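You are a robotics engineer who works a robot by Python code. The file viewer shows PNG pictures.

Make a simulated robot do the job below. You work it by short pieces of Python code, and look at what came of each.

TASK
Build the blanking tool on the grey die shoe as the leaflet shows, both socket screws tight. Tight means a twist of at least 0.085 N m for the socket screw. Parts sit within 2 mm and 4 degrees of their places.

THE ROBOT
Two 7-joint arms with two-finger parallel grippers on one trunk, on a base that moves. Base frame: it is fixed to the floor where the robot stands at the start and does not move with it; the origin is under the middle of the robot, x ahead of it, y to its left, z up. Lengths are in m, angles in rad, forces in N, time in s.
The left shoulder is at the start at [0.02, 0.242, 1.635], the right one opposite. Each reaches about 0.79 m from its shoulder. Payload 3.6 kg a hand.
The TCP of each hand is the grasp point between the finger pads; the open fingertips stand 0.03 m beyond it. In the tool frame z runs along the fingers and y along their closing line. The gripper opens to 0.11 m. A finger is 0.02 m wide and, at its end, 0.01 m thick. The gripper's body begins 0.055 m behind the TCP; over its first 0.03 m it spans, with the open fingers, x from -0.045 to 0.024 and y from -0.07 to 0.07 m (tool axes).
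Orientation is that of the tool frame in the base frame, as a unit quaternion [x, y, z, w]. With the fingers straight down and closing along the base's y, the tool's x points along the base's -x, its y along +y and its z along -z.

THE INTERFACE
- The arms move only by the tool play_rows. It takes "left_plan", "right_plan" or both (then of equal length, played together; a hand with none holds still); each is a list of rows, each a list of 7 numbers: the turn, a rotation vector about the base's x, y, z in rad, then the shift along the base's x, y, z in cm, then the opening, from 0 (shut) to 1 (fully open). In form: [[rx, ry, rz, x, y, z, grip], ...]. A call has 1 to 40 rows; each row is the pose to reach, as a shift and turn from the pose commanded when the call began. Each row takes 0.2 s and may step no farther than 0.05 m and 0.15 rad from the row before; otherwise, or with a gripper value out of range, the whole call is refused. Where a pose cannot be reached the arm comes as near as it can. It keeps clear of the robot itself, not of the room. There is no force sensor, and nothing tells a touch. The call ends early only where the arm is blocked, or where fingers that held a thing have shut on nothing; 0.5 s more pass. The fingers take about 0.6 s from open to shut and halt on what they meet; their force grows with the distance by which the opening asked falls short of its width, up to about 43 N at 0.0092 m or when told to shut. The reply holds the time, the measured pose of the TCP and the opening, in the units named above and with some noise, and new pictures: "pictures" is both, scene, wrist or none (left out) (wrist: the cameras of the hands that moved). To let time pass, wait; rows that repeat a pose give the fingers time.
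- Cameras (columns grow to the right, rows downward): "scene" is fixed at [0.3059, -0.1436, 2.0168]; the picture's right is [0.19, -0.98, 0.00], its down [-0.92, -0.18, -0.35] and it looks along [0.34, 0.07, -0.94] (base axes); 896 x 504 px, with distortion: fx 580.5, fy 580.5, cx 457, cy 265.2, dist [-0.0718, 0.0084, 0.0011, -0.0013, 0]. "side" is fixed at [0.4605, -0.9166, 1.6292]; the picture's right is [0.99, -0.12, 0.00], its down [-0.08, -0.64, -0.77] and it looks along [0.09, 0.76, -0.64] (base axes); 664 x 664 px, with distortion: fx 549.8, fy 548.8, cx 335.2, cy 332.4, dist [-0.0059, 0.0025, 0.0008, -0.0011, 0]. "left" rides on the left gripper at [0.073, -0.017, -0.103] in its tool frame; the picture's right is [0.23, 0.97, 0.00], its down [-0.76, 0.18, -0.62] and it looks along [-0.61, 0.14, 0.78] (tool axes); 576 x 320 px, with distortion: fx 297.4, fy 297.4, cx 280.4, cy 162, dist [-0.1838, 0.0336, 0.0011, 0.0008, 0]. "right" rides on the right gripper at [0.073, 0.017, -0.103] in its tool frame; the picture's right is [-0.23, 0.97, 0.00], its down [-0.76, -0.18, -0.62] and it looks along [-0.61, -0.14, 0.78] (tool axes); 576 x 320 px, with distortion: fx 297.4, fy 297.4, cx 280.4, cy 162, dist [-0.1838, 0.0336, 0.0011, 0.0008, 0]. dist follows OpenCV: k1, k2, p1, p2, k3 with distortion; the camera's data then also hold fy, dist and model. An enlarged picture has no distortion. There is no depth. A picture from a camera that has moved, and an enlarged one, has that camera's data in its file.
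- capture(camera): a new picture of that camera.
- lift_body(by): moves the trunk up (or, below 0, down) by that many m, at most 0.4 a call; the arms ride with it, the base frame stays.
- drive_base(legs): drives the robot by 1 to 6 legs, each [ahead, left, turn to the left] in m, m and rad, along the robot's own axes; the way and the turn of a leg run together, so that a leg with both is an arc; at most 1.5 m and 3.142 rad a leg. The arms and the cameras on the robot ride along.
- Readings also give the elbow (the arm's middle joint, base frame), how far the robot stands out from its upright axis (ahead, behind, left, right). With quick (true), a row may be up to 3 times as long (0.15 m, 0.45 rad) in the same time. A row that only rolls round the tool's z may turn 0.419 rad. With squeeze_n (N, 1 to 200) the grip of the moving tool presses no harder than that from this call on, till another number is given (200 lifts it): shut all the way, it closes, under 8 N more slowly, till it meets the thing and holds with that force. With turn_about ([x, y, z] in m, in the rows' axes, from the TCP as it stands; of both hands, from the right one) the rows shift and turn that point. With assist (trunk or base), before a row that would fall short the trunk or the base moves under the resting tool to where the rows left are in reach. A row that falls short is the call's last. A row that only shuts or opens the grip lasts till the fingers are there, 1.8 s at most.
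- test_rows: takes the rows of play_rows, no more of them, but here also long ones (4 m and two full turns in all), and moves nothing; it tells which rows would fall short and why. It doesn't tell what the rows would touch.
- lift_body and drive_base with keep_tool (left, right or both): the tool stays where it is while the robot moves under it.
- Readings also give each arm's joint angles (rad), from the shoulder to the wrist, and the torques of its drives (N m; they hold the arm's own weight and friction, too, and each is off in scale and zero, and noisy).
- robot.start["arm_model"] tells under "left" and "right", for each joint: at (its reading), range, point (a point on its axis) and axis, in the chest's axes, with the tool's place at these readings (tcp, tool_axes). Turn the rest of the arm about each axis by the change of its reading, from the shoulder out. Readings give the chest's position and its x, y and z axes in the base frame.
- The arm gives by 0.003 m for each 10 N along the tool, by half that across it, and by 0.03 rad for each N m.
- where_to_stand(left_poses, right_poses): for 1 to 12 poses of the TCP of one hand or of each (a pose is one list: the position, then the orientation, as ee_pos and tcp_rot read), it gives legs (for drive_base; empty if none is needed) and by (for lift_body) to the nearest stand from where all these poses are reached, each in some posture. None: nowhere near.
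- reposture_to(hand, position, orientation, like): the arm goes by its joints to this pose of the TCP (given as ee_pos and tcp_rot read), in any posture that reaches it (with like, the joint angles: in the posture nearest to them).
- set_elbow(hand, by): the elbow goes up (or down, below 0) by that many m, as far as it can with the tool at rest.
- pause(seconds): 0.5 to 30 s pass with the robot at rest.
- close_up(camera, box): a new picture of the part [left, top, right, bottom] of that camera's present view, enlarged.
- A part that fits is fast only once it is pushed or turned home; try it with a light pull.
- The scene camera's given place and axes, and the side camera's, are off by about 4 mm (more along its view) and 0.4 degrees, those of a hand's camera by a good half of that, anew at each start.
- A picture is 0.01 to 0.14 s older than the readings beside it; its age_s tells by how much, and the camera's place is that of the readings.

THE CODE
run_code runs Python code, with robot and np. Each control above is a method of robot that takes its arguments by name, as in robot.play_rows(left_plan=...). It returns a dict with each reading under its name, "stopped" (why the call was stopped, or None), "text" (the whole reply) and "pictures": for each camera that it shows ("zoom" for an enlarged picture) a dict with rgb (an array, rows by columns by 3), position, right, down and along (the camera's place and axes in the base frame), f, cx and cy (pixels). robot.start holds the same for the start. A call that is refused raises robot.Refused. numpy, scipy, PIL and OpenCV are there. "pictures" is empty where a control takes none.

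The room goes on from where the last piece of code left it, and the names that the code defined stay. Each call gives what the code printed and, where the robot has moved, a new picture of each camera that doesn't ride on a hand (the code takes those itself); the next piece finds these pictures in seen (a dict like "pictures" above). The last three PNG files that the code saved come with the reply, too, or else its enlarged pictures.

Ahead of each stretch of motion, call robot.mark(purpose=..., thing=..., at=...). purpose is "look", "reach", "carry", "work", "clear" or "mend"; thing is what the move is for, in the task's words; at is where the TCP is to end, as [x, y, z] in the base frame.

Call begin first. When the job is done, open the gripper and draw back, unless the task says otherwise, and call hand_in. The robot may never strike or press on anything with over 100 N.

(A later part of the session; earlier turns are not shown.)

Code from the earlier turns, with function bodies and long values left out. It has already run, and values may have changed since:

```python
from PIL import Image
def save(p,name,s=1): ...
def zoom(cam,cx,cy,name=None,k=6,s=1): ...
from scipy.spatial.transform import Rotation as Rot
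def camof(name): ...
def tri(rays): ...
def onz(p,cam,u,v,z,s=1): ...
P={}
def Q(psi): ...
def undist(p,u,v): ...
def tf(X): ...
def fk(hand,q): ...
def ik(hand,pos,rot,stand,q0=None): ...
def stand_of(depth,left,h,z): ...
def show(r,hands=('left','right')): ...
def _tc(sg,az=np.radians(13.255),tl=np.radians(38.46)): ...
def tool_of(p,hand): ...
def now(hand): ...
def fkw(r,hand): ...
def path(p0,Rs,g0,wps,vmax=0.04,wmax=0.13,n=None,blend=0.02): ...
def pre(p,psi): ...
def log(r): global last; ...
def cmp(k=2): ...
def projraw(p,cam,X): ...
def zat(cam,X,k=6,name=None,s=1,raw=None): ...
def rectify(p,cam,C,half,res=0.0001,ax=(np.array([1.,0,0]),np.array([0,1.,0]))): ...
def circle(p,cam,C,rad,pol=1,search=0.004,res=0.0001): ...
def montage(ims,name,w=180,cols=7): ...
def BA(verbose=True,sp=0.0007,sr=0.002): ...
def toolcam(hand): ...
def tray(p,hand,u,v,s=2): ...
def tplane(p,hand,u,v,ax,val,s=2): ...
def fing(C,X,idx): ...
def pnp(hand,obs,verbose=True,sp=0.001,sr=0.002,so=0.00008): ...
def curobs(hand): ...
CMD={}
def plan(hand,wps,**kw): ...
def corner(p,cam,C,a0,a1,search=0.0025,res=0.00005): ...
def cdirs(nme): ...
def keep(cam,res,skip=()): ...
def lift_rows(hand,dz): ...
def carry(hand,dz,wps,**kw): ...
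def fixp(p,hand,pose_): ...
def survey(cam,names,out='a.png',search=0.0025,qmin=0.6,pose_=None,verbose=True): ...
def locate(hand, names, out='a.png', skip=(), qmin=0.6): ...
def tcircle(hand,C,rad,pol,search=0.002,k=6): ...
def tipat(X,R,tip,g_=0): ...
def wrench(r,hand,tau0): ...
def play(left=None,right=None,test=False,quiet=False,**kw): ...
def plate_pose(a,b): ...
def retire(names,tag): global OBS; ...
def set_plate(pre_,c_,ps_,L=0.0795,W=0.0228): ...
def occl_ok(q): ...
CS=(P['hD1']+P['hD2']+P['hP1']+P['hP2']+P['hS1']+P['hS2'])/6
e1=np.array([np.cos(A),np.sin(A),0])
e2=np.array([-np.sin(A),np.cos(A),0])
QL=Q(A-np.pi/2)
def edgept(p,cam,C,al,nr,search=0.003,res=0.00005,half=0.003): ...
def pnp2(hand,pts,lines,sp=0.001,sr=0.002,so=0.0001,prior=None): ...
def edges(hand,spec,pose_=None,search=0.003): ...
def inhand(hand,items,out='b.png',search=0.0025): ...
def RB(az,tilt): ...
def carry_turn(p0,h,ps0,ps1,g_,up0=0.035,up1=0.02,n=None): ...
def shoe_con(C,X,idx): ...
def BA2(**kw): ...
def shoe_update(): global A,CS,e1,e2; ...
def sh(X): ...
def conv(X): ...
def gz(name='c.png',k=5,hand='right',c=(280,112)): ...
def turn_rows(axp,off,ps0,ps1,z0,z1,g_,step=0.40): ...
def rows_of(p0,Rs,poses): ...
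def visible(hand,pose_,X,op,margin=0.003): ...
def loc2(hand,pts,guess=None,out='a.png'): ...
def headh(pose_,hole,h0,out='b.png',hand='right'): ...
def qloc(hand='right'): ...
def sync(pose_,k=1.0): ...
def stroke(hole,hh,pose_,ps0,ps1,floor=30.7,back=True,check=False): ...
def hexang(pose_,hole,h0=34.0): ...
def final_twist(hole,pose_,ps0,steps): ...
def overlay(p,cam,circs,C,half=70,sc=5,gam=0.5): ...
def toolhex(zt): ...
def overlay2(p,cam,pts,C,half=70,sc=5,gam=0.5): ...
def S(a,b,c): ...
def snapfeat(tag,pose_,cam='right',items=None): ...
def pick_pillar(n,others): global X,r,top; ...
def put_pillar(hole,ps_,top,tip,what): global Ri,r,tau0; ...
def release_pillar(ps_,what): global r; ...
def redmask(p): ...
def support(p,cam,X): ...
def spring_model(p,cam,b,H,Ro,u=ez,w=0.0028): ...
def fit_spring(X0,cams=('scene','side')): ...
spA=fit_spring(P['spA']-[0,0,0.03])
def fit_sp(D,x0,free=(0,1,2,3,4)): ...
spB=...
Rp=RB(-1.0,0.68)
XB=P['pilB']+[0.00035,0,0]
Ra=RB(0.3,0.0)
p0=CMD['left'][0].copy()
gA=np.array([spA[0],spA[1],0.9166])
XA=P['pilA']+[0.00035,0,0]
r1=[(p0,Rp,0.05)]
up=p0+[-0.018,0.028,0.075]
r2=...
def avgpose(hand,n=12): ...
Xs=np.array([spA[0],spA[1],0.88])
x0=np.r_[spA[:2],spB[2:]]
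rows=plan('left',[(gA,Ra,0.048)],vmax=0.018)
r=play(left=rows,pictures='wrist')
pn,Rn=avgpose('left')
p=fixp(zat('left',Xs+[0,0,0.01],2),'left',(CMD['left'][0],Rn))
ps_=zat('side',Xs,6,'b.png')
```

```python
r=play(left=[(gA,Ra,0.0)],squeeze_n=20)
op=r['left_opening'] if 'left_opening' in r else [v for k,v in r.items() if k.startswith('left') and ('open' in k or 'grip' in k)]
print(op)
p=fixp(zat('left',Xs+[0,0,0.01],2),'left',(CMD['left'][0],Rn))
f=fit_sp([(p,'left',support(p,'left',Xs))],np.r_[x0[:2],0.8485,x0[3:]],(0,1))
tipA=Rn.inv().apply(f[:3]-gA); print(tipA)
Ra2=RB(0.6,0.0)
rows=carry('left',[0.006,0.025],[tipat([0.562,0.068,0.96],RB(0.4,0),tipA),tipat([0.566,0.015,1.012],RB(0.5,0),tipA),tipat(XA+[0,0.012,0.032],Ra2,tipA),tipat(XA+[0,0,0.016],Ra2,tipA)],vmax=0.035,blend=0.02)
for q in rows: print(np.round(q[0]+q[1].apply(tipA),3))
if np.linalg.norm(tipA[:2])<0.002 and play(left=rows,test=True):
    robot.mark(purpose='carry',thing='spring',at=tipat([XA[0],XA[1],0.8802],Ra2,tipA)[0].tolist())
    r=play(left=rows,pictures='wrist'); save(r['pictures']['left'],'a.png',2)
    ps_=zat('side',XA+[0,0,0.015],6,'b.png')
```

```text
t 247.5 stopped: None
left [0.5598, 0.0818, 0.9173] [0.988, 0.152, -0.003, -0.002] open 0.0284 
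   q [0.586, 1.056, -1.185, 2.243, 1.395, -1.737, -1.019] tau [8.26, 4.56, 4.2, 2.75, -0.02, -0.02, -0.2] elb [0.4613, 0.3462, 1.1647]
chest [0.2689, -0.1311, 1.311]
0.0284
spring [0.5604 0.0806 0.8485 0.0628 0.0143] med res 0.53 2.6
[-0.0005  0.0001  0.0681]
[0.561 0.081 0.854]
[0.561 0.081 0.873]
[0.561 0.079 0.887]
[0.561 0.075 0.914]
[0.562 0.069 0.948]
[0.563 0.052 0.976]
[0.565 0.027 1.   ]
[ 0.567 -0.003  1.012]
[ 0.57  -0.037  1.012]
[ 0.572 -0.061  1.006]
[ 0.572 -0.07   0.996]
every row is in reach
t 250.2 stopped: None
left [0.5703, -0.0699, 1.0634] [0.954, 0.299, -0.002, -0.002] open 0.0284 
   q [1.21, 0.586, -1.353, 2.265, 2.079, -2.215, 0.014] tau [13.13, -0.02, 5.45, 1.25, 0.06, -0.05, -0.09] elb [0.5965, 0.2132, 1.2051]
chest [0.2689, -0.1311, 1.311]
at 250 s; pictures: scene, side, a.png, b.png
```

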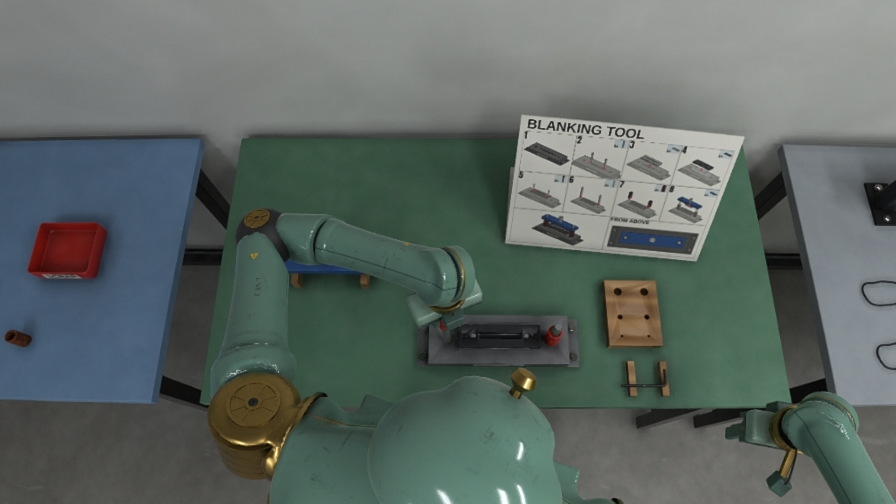

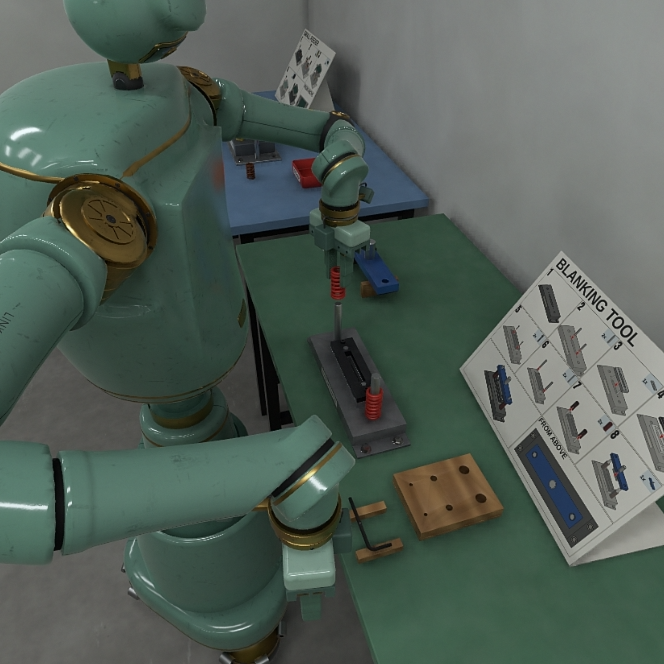

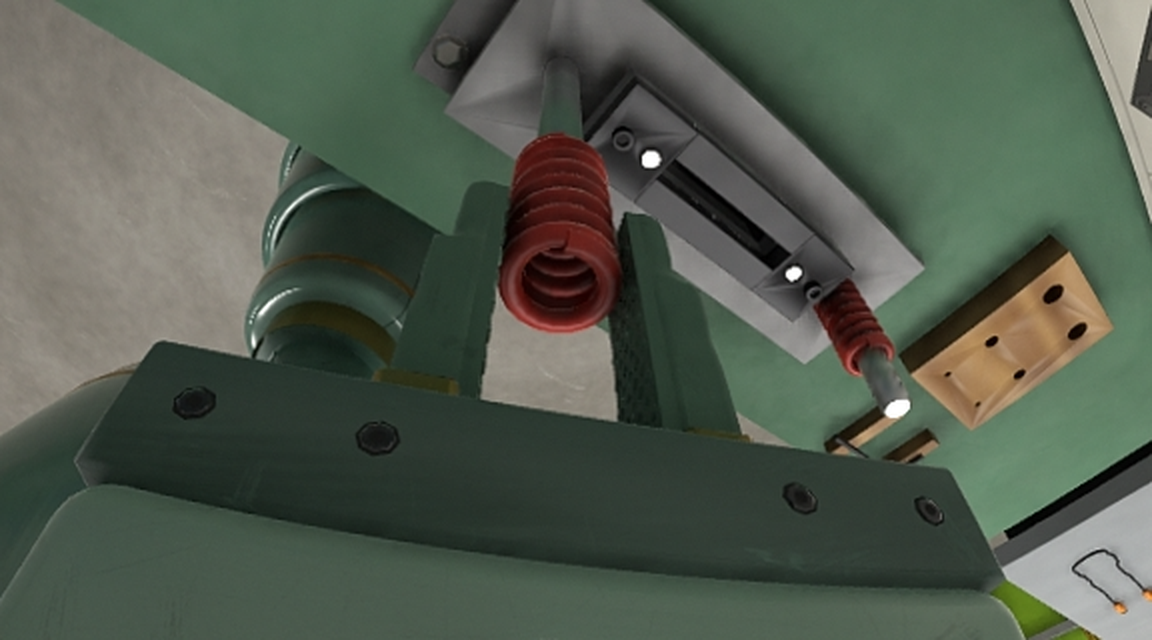

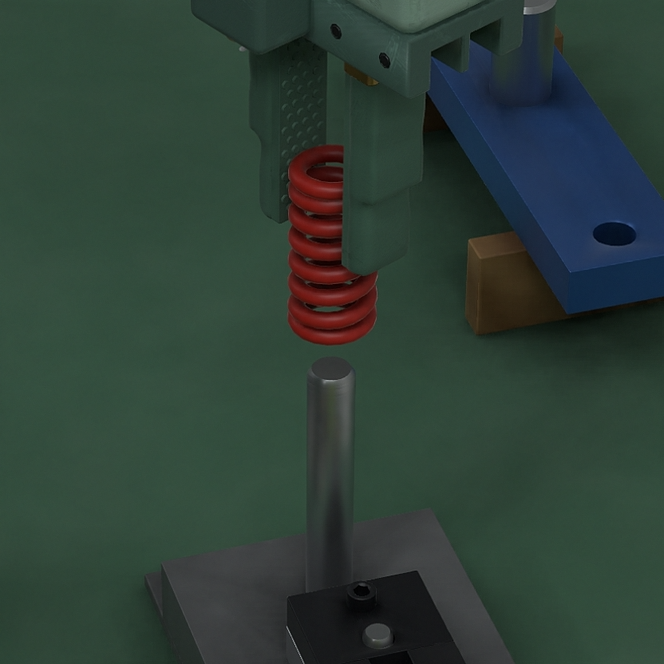

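```python
ps,res=locate('left',['dowA','dowB','pilB','sh_nl','sh_nr','sh_fr','rh1','rh2'],'a.png')
print('cmd',CMD['left'][0],(ps[1]*Ra2.inv()).as_rotvec())
Xs=XA+[0,0,0.05]
p=fixp(zat('left',Xs,2),'left',ps)
b0=ps[0]+ps[1].apply(tipA); print(b0,XA)
f=fit_sp([(p,'left',support(p,'left',Xs))],np.r_[b0,x0[3:]],(0,1))
f2=fit_sp([(p,'left',support(p,'left',Xs))],np.r_[b0,x0[3:]],(0,1,2))
f3=fit_sp([(ps_,'side',support(ps_,'side',Xs))],np.r_[b0,x0[3:]],(0,1))
print(circle(ps_,'side',XA,0.0064,-1,0.002)[:3])
save(p,'b.png',2)
```

```text
left dowA [ 0.08 -0.07] r4.04; dowB [-0.14  0.  ] r4.06; pilB [ 0.   -0.16] r6.44; sh_nl [ 0.19 -0.55] r0.00; sh_nr [ 0.19 -0.36] r0.00; rh1 [-0.    0.03] r5.35; rh2 [ 0.02 -0.14] r5.33
pnp left 7 pos [ 0.5719 -0.0699  1.064 ] rot [-0.0048  0.     -2.5394] d [-2.35 -3.18 -4.91  1.57 -0.61  0.39] sd [0.46 0.64 0.22 0.11 0.09 0.14] maxres 0.21
cmd [ 0.5721 -0.07    1.064 ] [-0.0011  0.0035  0.0022]
[ 0.5714 -0.0703  0.9959] [ 0.5717 -0.0703  0.9799]
spring [ 0.5713 -0.0703  0.9959  0.0628  0.0143] med res 0.52 2.4
spring [ 0.5712 -0.0704  0.9956  0.0628  0.0143] med res 0.51 2.2
spring [ 0.572  -0.0662  0.9959  0.0628  0.0143] med res 1.73 29.3
(array([ 0.5726, -0.0723,  0.9799]), np.float64(0.005988167743553615), np.float64(0.20833333333333334))
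at 250 s; pictures: a.png, b.png
```

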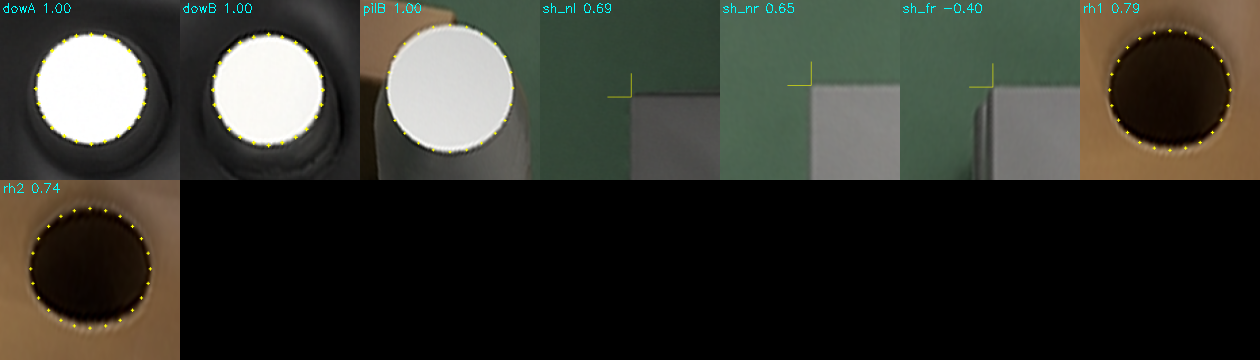

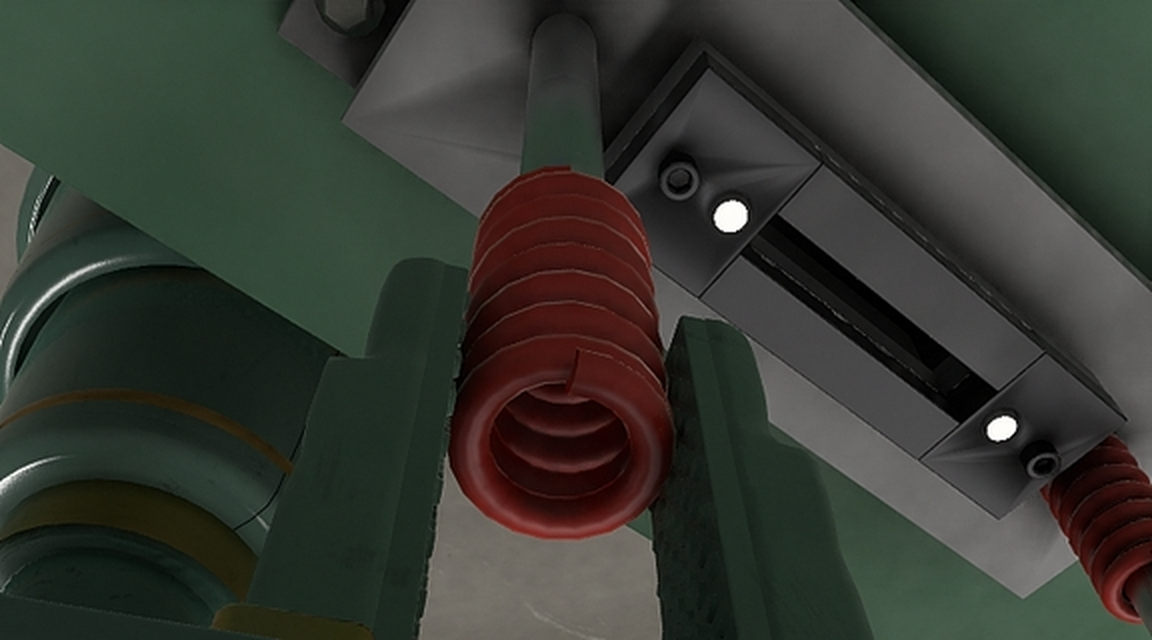

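```python
CMD['left'][:2]=[ps[0].copy(),ps[1]]
tipA=ps[1].inv().apply(f[:3]-ps[0]); XA=P['pilA']+[0.0001,0,0]
tau0=np.array(last['left_joint torques'])
rows=[tipat(XA+[0,0,d],Ra2,tipA) for d in (0.011,0.005,0.001,-0.003,-0.008,-0.012)]
r=play(left=rows); print(wrench(r,'left',tau0))
zat('side',XA+[0,0,0.0],6,'b.png'); gz('c.png',2,'left',(278,100))
```

```text
t 251.8 stopped: None
left [0.5722, -0.0708, 1.0362] [0.956, 0.294, 0.001, -0.001] open 0.0284 
   q [1.126, 0.583, -1.363, 2.243, 1.967, -2.201, -0.04] tau [12.12, 0.03, 5.76, 1.34, 0.05, 0.0, -0.15] elb [0.5881, 0.2159, 1.1845]
chest [0.269, -0.1312, 1.311]
[-0.5 -0.3 -1.1]
at 252 s; pictures: scene, side, b.png, c.png
```

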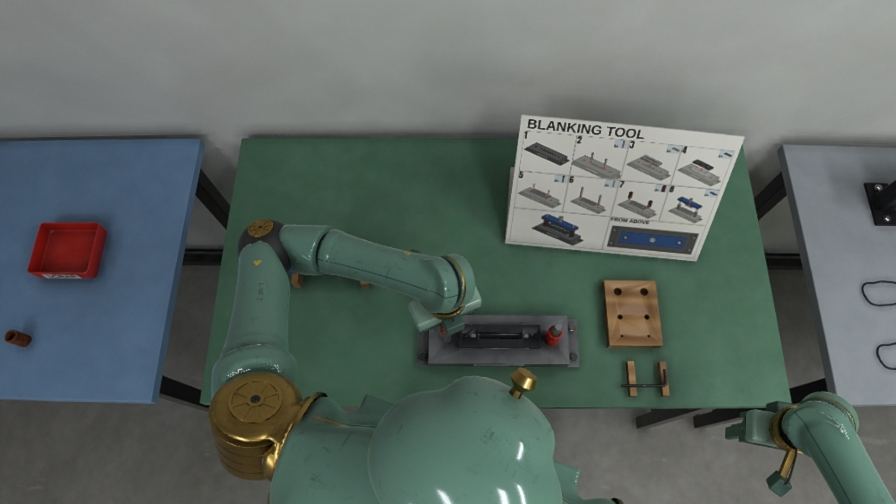

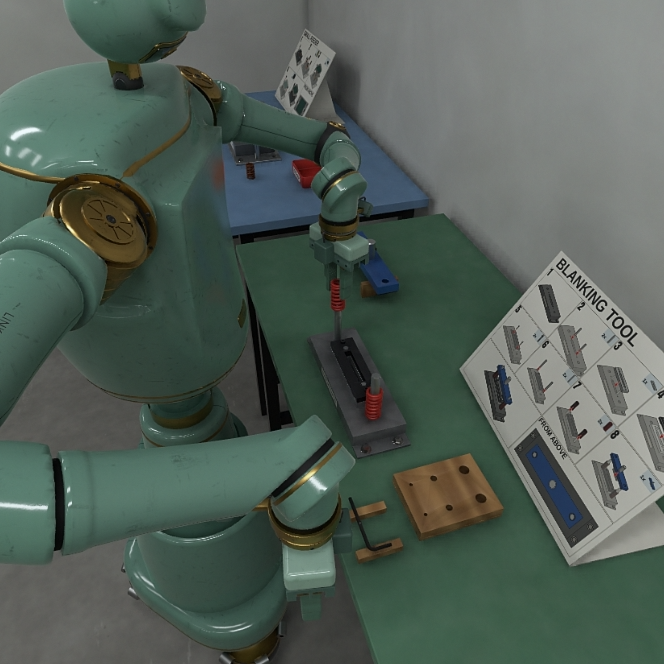

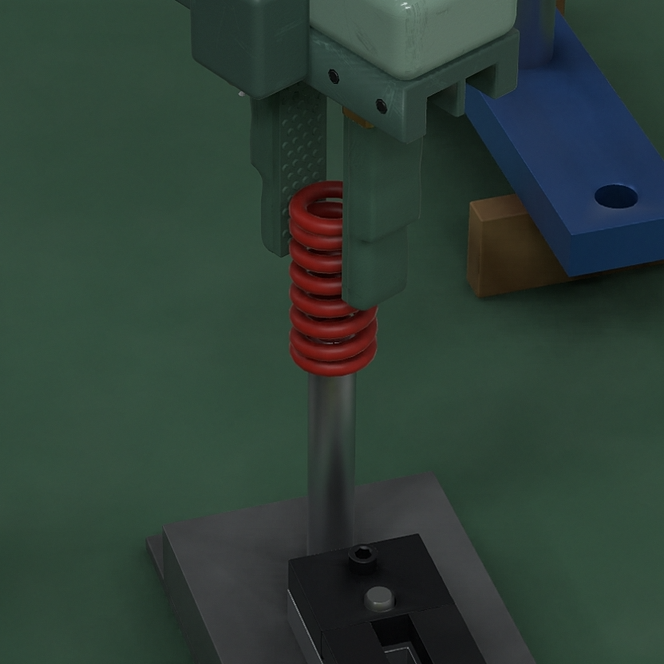

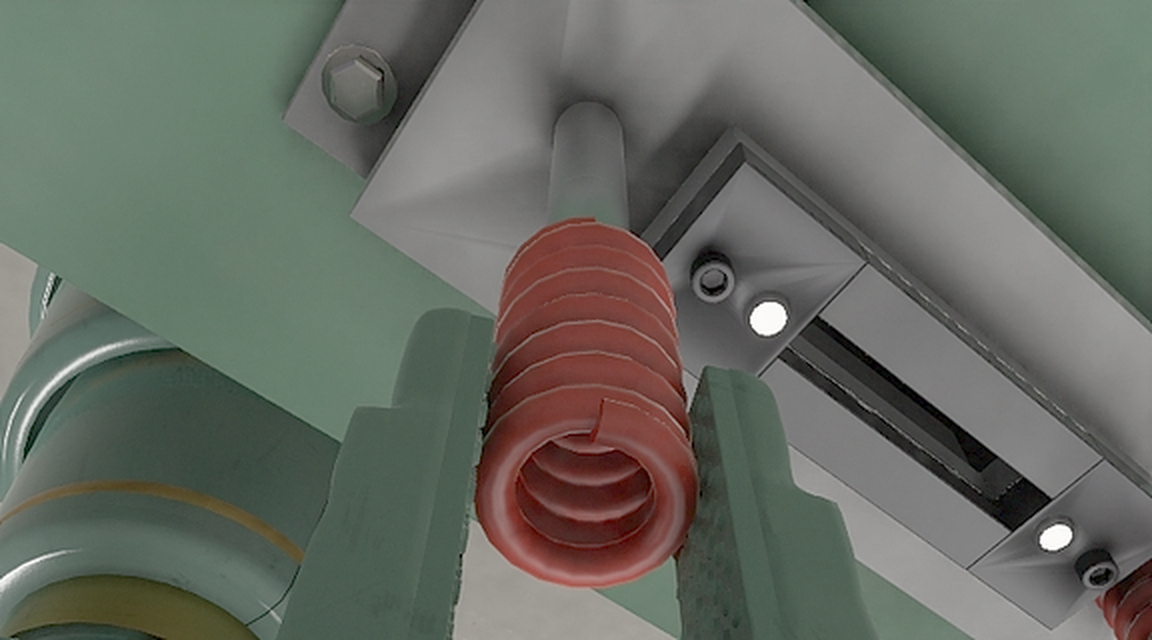

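```python
rows=plan('left',[tipat([XA[0]-0.0001,XA[1],0.8802-0.0003],Ra2,tipA)],vmax=0.014)
if play(left=rows,test=True):
    r=play(left=rows); print(wrench(r,'left',tau0))
    ps_=zat('side',XA+[0,0,-0.05],6,'a.png')
    zoom('scene',620,228,'b.png',4,2)
    zoom('side',585,480,'c.png',3.5,2)
    ps,res=locate('left',['dowA','dowB','pilA','pilB','sh_nl','sh_fl'],None)
    print('cmd',CMD['left'][0],(ps[1]*Ra2.inv()).as_rotvec(), ps[0]+ps[1].apply(tipA))
```

```text
every row is in reach
t 253.7 stopped: None
left [0.5716, -0.0706, 0.9489] [0.955, 0.295, 0.001, -0.001] open 0.0284 
   q [0.86, 0.572, -1.347, 2.108, 1.623, -2.094, -0.262] tau [11.81, 0.43, 4.5, 2.99, 0.11, -0.17, -0.1] elb [0.5484, 0.2199, 1.1209]
chest [0.2695, -0.1318, 1.3106]
[-5.2  3.8  3.7]
Traceback (most recent call last):
  File "code105", line 6, in <module>
    zoom('side',585,480,'c.png',3.5,2)
    ~~~~^^^^^^^^^^^^^^^^^^^^^^^^^^^^^^
  File "code4", line 5, in zoom
    p=cu(cam,[cx-w/2,cy-h/2,cx+w/2,cy+h/2],name,s)
  File "code2", line 2, in cu
    r=robot.close_up(camera=cam,box=box); p=r['pictures']['zoom']
Refused: 679.8571428571429 is not a number from 0 to 664
at 254 s; pictures: scene, side, a.png, b.png
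```

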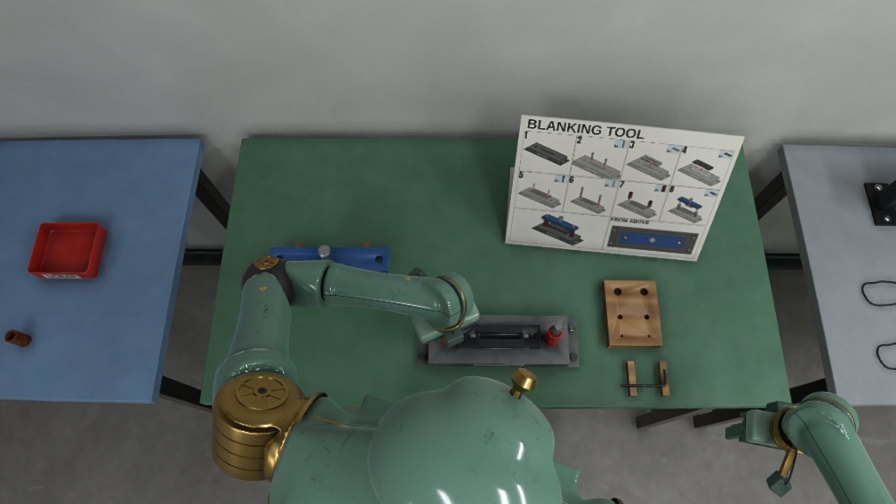

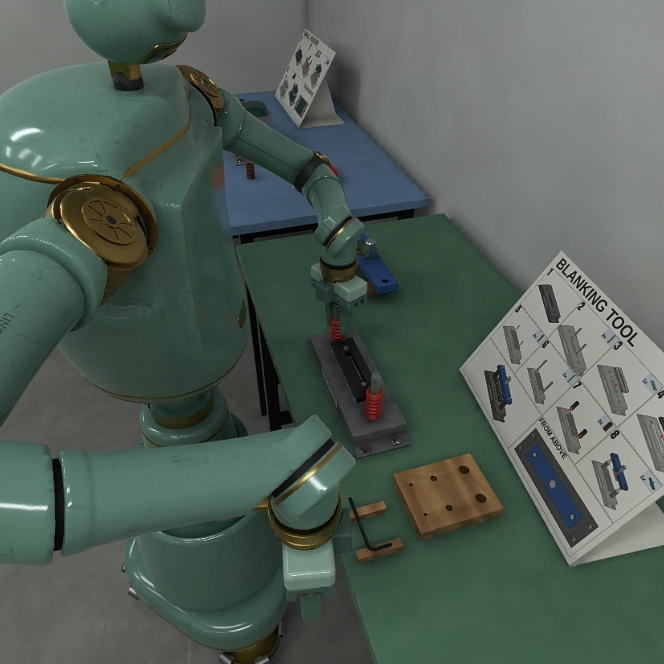

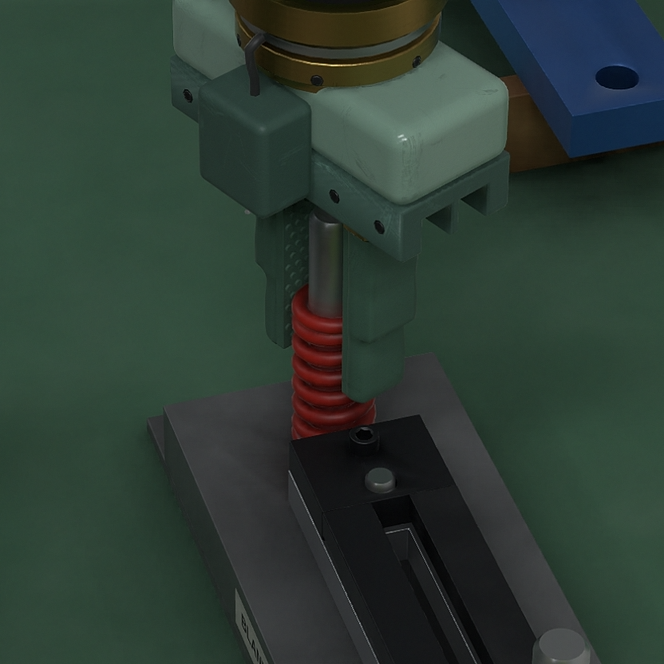

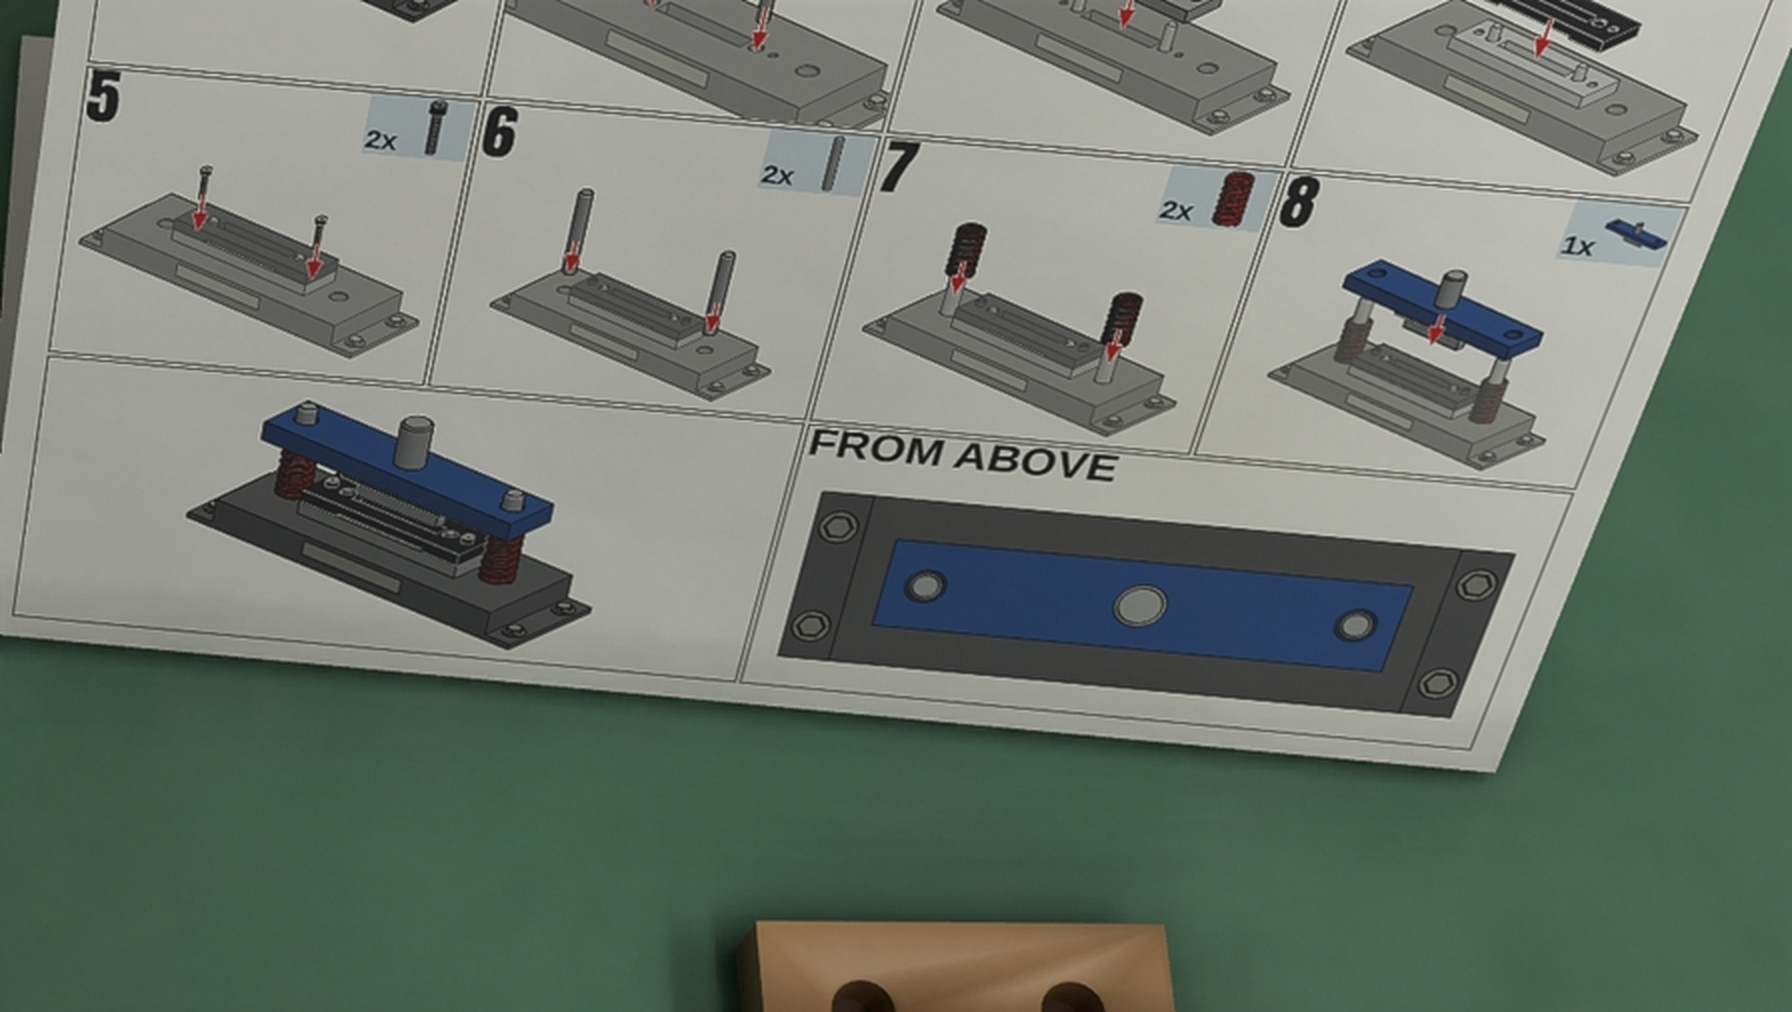

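```python
ps,res=locate('left',['dowA','dowB','pilA','pilB','sh_nl','sh_fl'],None)
print('cmd',CMD['left'][0],(ps[1]*Ra2.inv()).as_rotvec(), ps[0]+ps[1].apply(tipA))
survey('scene',['tP1','tP2','tsh','t_fl','t_fr','t_nl','t_nr'],'a.png')
survey('side',['tP2','t_fr','t_nr'],'b.png')
cT,yT=plate_pose('tP1','tP2'); RT=Q(yT); print(cT,yT,(RT*QL.inv()).as_rotvec(),RT.apply([1,0,0]))
gT=np.array([cT[0],cT[1],0.9145]); p0=CMD['left'][0].copy()
r1=[(p0,Ra2,0.046)]
r2=path(p0,Ra2,0.046,[(p0+[0,0,0.085],RB(0.75,0),0.052),([0.60,0.0,1.05],RB(1.1,0),0.065),(gT+[-0.008,-0.02,0.115],RT,0.08),(gT+[0,0,0.09],RT,0.08)],vmax=0.04,blend=0.02)
for q in r2: print(np.round(q[0]+q[1].apply([0,0,0.03]),3))
ok=play(left=r1+r2+[(gT,RT,0.05),(gT+[0,0,0.15],RT,0.05),([CS[0],CS[1],gT[2]+0.15],QL,0.05),([CS[0],CS[1],gT[2]+0.05],QL,0.05)],test=True)
```

```text
left dowB [-0.02 -0.01] r4.01; sh_nl [ 0.38 -1.  ] r0.00
pnp left 2 pos [ 0.5729 -0.07    0.9488] rot [-0.0009  0.0027 -2.5417] d [-0.1  -0.16  0.86  1.3   0.91  0.9 ] sd [1.75 1.86 1.18 0.22 0.15 0.22] maxres 0.01
cmd [ 0.5718 -0.0699  0.948 ] [ 0.0017  0.0013 -0.0001] [ 0.5724 -0.0702  0.8807]
scene tP2 [-0.17  0.15] r8.30; t_fl [0.07 0.2 ] r0.00
side tP2 [-0.09 -0.73] r8.23; t_fr [0.37 0.32] r0.00; t_nr [-0.42  0.18] r0.00
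[0.6832 0.2009 0.9059] -1.3841363841085175 [0.     0.     0.0003] [-0.1856  0.9826  0.    ]
[ 0.572 -0.07   0.933]
[ 0.572 -0.07   0.963]
[ 0.573 -0.067  0.997]
[ 0.581 -0.047  1.009]
[ 0.591 -0.023  1.014]
[0.601 0.003 1.019]
[0.615 0.036 1.016]
[0.629 0.069 1.012]
[0.643 0.103 1.008]
[0.657 0.137 1.005]
[0.671 0.17  1.   ]
[0.68  0.192 0.986]
[0.683 0.201 0.974]
every row is in reach
at 254 s; pictures: scene, side, a.png, b.png
```

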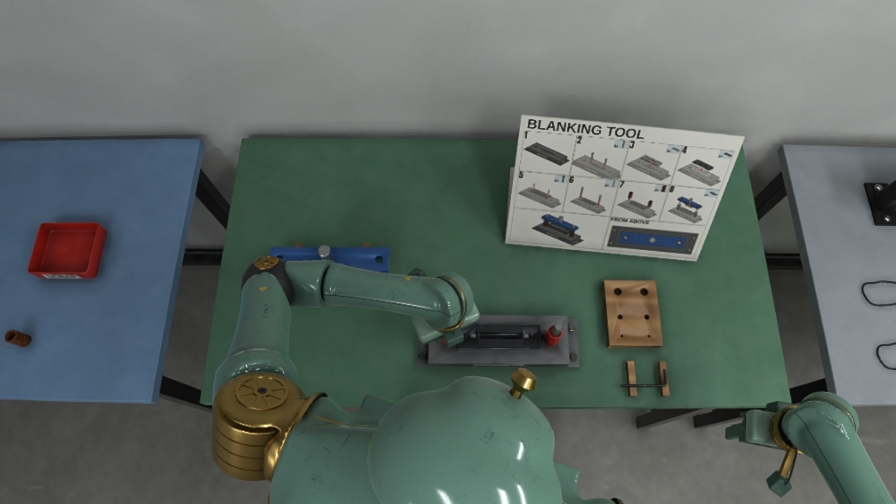

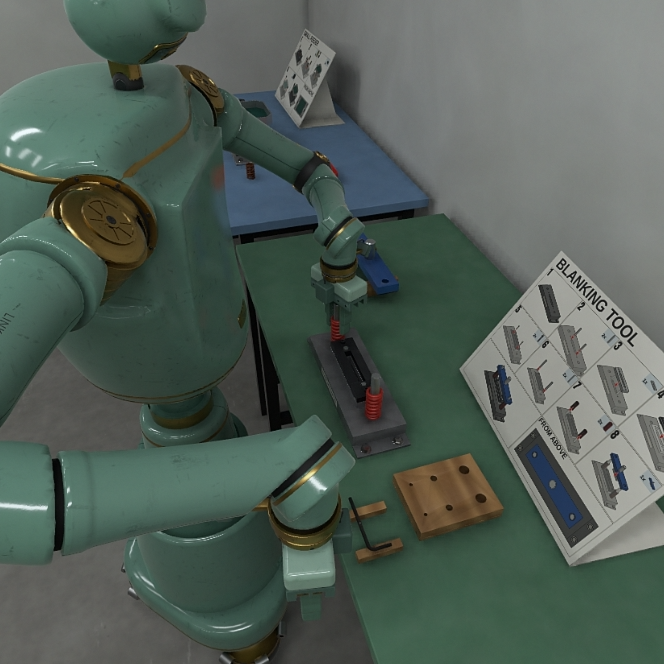

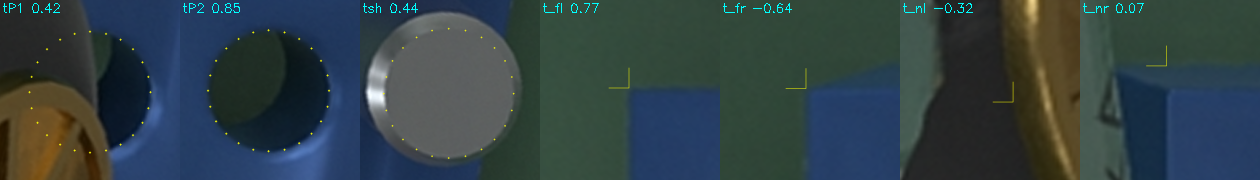

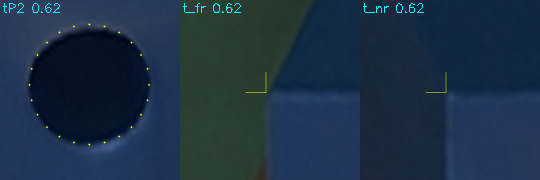

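```python
r2=path(p0,Ra2,0.046,[(p0+[0,0,0.093],RB(0.75,0),0.054),([0.60,0.0,1.05],RB(1.1,0),0.065),(gT+[-0.008,-0.02,0.115],RT,0.08),(gT+[0,0,0.09],RT,0.08)],vmax=0.04,blend=0.018)
robot.mark(purpose='clear',thing='spring',at=p0.tolist())
play(left=r1,quiet=True)
robot.mark(purpose='reach',thing='punch holder',at=gT.tolist())
r=play(left=r2,pictures='wrist'); save(r['pictures']['left'],'b.png',2)
ps,res=locate('left',['tP2','tsh','t_fr','t_nr','tk2_nr','tk1_nr'],'a.png')
print('cmd',CMD['left'][0],(ps[1]*RT.inv()).as_rotvec())
zat('side',CS+[0,0,0.04],4,'c.png',2)
```

```text
t 257.4 stopped: None
left [0.683, 0.2009, 1.0041] [0.638, 0.77, 0.0, 0.0] open 0.0788 
   q [0.908, 1.279, -1.105, 1.93, 1.829, -1.709, -0.093] tau [10.81, 6.09, 6.0, 0.99, -0.04, -0.17, -0.1] elb [0.459, 0.3796, 1.2453]
chest [0.2696, -0.1313, 1.3122]
Traceback (most recent call last):
  File "code107", line 6, in <module>
    ps,res=locate('left',['tP2','tsh','t_fr','t_nr','tk2_nr','tk1_nr'],'a.png')
           ~~~~~~^^^^^^^^^^^^^^^^^^^^^^^^^^^^^^^^^^^^^^^^^^^^^^^^^^^^^^^^^^^^^^
  File "code30", line 29, in locate
    res=survey(hand,names,out,0.0012,qmin,ps_)
  File "code30", line 15, in survey
    if isc: X,q,v=corner(p,cam,P[nme],*cdirs(nme),search); r_=0
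                                       ~~~~~^^^^^
  File "code27", line 12, in cdirs
    l_=o('nl')-o('nr'); l_[2]=0; l_/=np.linalg.norm(l_); f_=np.cross(l_,ez)
       ~~~~~~~^~~~~~~~
TypeError: unsupported operand type(s) for -: 'NoneType' and 'float'
at 257 s; pictures: scene, side, b.png
```

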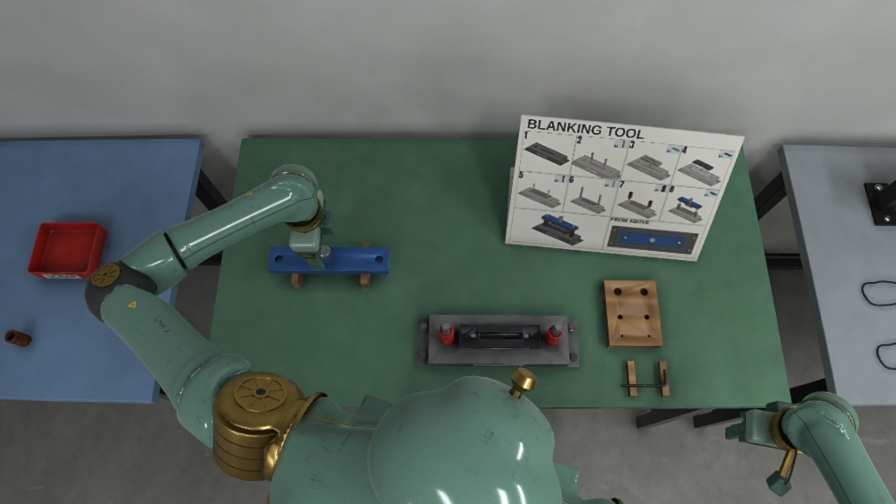

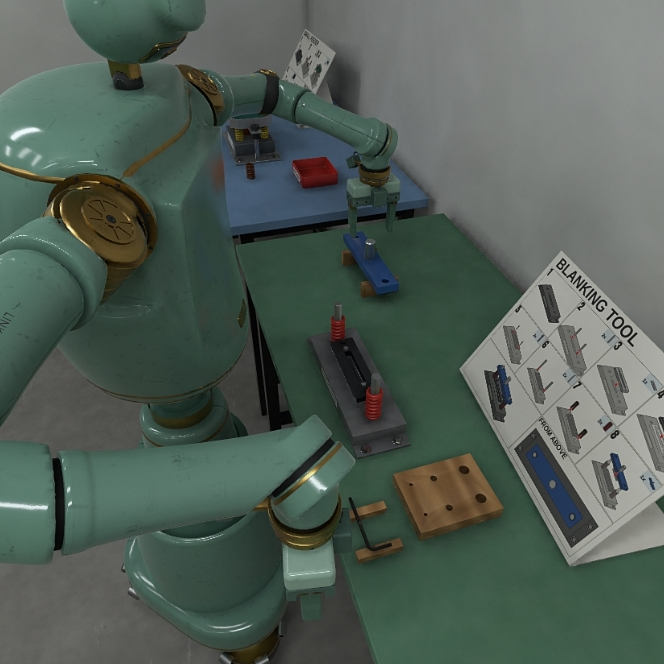

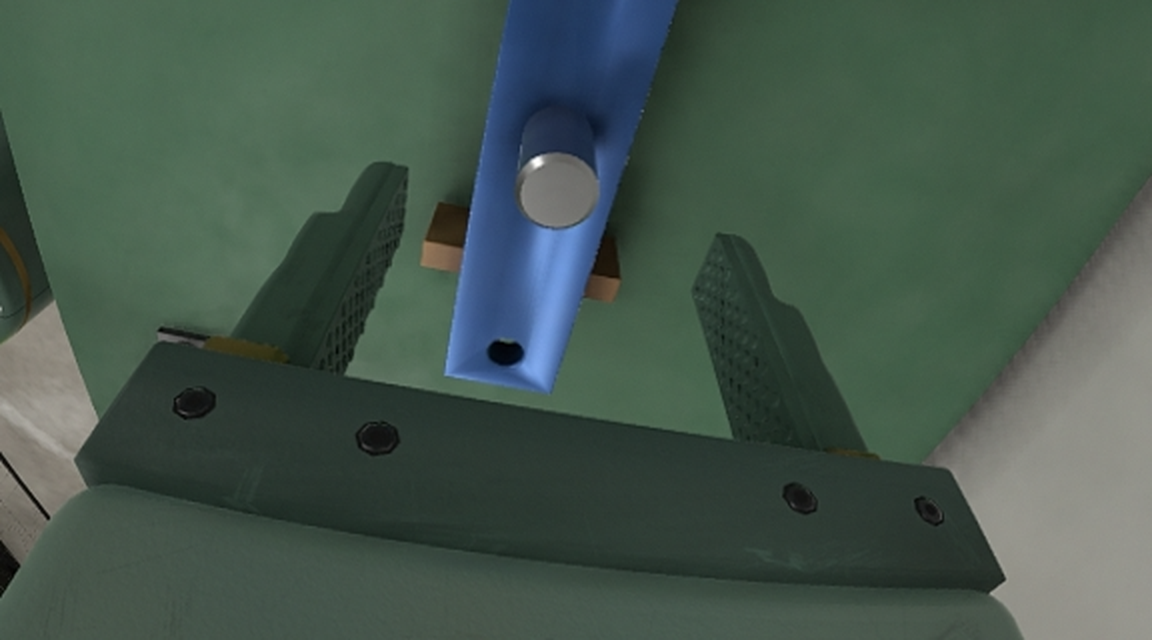

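```python
ps,res=locate('left',['tP2','tsh','t_fr','t_nr'],'a.png')
print('cmd',CMD['left'][0],(ps[1]*RT.inv()).as_rotvec())
survey('scene',['tP1','tP2','tsh','t_fl','t_fr','t_nl','t_nr','pilA','pilB'],'b.png')
zat('side',CS+[0,0,0.04],4,'c.png',2)
for k in ['t_fl','t_fr','t_nl','t_nr','tsh','tP1','tP2']: print(k,((P[k]-cT)@np.c_[e1,e2,[0,0,1]]*1000).round(2))
```

```text
left tP2 [ 0.03 -0.08] r8.31; t_nr [-0.17 -1.14] r0.00
pnp left 2 pos [0.6846 0.2006 1.0029] rot [ 0.0007 -0.001  -1.3864] d [ 2.52 -2.04 -1.83  0.15 -1.93 -2.16] sd [1.86 1.91 1.78 0.31 0.51 0.58] maxres 0.21
cmd [0.6832 0.2009 1.0045] [-0.0001 -0.0011 -0.0023]
scene tP1 [0.08 0.3 ] r8.25; tP2 [-0.16  0.15] r8.29; t_fl [0.05 0.19] r0.00; t_nl [-0.1   0.29] r0.00; pilA [0.38 0.35] r6.42; pilB [ 0.36 -0.09] r6.42
t_fl [ 26.17 124.3    0.12]
t_fr [  26.03 -123.53    0.1 ]
t_nl [-25.48 124.1    0.19]
t_nr [ -25.26 -123.63    0.18]
tsh [ 0.26 -0.35 46.25]
tP1 [ -0.07 103.94   0.07]
tP2 [   0.07 -103.94   -0.07]
at 257 s; pictures: a.png, b.png, c.png
```

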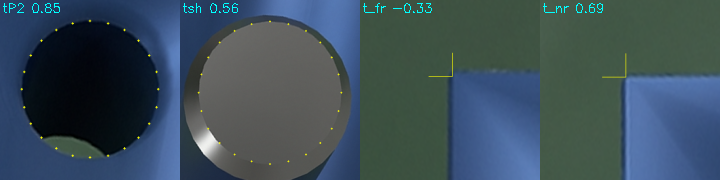

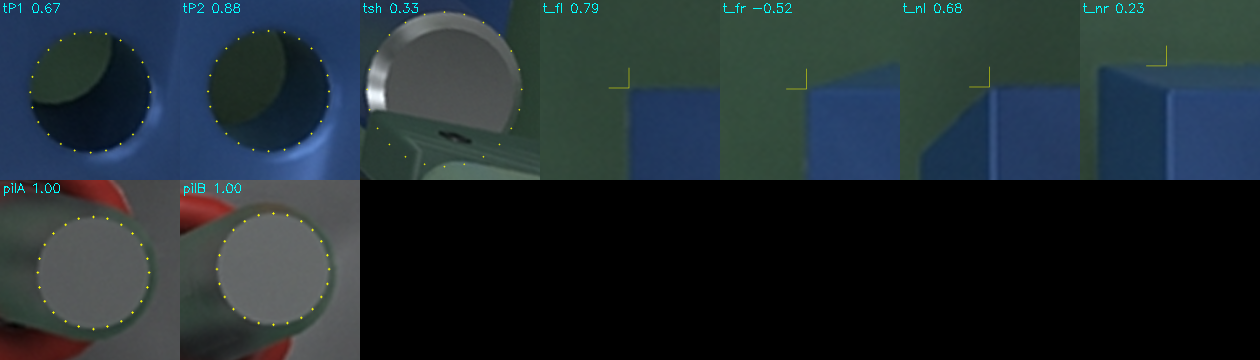

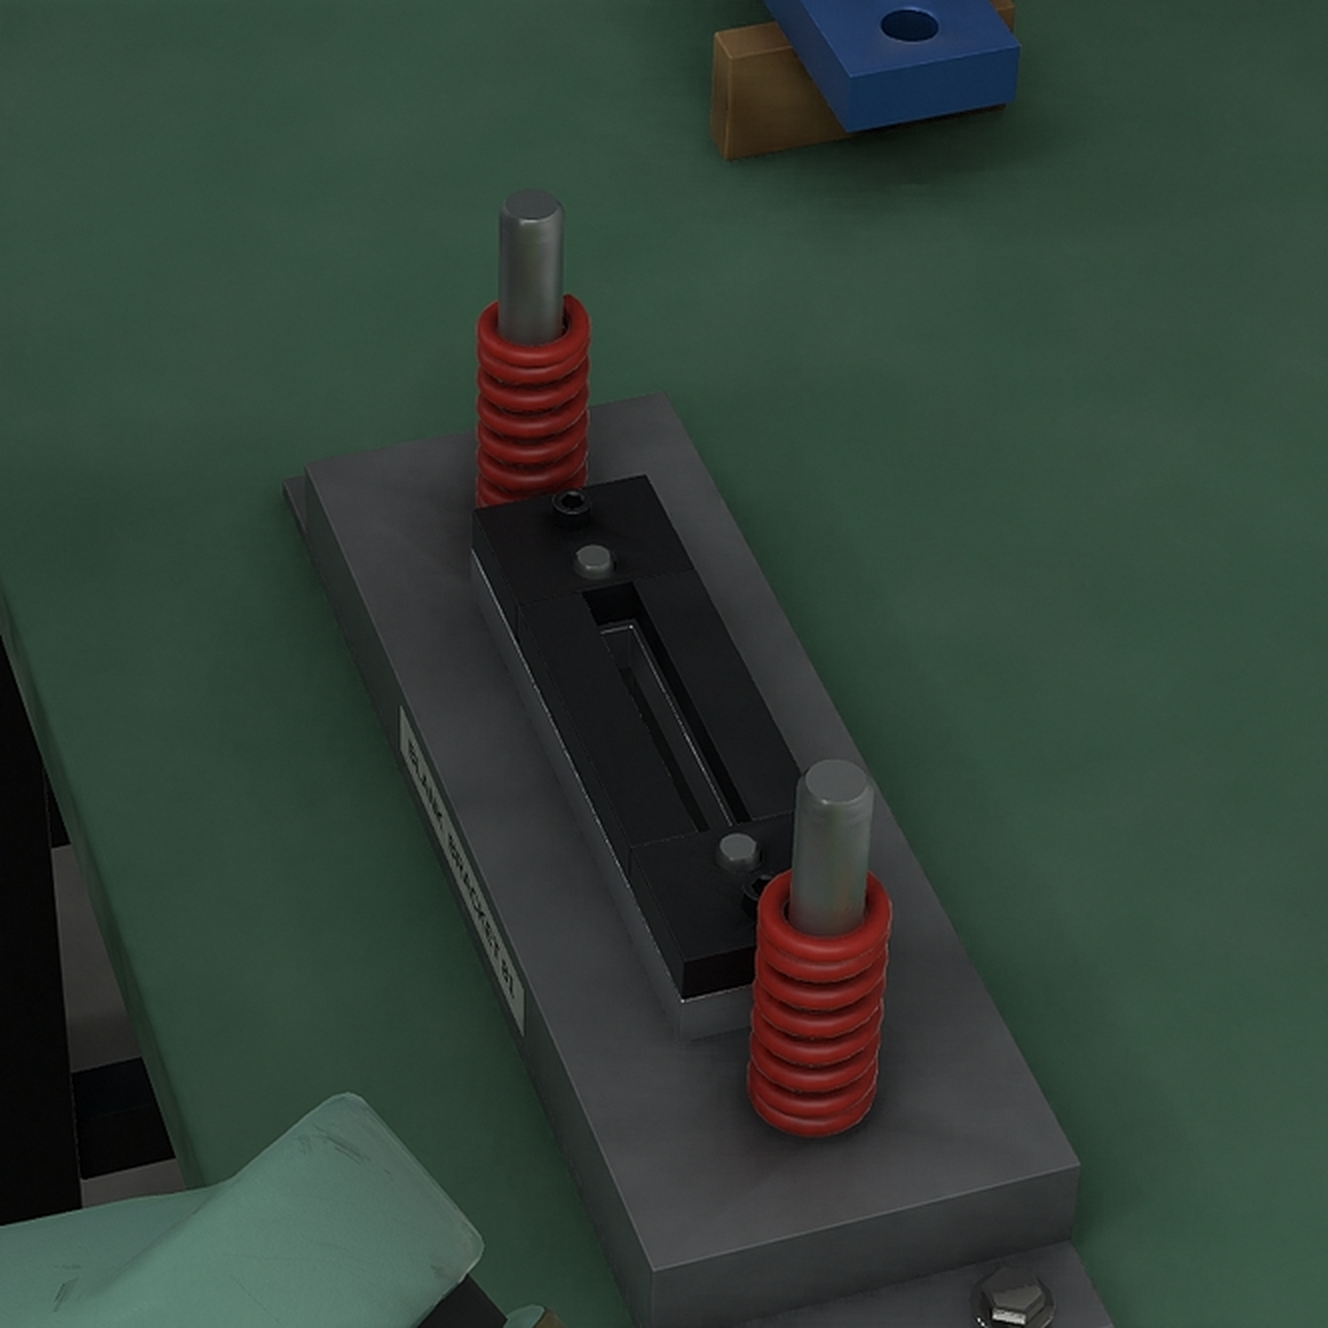

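```python
def hedges(pose_,C,ss=(0.04,0.02,0,-0.03,-0.06,-0.09,-0.115),w=0.026,search=0.002):
    sp_=[(C+sg*w*e1+s*e2,e2,e1) for sg in(-1,1) for s in ss]
    return [s for s in sp_ if visible('left',pose_,s[0],last['left_opening'],0.003)]
pn,Rn=avgpose('left'); pose_=(CMD['left'][0],Rn)
for it in range(2):
    res=survey('left',['tP2'],None,0.003,0.5,pose_)
    sp_=hedges(pose_,cT)+[(cT-0.124*e2+s*e1,e1,e2) for s in (-0.015,0.015)]
    Ls,ims=edges('left',sp_,pose_,0.003 if it==0 else 0.001)
    pose_=pnp2('left',list(res.values()),Ls,prior=(CMD['left'][0],Rn),sp=0.001,sr=0.002)
montage(ims,'a.png')
p=fixp(zat('left',P['tsh'],3),'left',pose_); X,r_,q,v=circle(p,'left',P['tsh'],0.0105,-1,0.002); print((X-cT)@np.c_[e1,e2,[0,0,1]]*1000,r_,q)
Image.fromarray(v).resize((700,700)).save('b.png'); print(CMD['left'][0],pn)
```

```text
left tP2 [-1.01 -1.12] r8.28
pnp2 pos [0.6833 0.2031 1.0055] tilt [-0.0015 -0.0009] yaw -1.3802 d [1.78 0.64 4.4  0.14 2.15 0.99] sd [1.67 1.87 0.53 0.2  0.35 0.23] res [ 0.05  0.51  0.1   0.01  0.02 -0.11 -0.19 -0.17  0.01 -0.01 -0.06 -0.12 -0.09  0.22  0.25 -0.2  -0.35]
left tP2 [-0.27  0.55] r8.32
pnp2 pos [0.6834 0.2025 1.0052] tilt [-0.001  -0.0022] yaw -1.3812 d [0.44 0.06 3.4  0.25 1.56 0.67] sd [1.84 1.96 0.76 0.22 0.41 0.33] res [ 0.25  0.04 -0.06 -0.14  0.04  0.01 -0.01 -0.06 -0.02]
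[-0.3138  0.2164 46.2479] 0.01049078335695475 0.5694444444444444
[0.6832 0.2009 1.0045] [0.6844 0.2026 1.0051]
at 257 s; pictures: a.png, b.png
```

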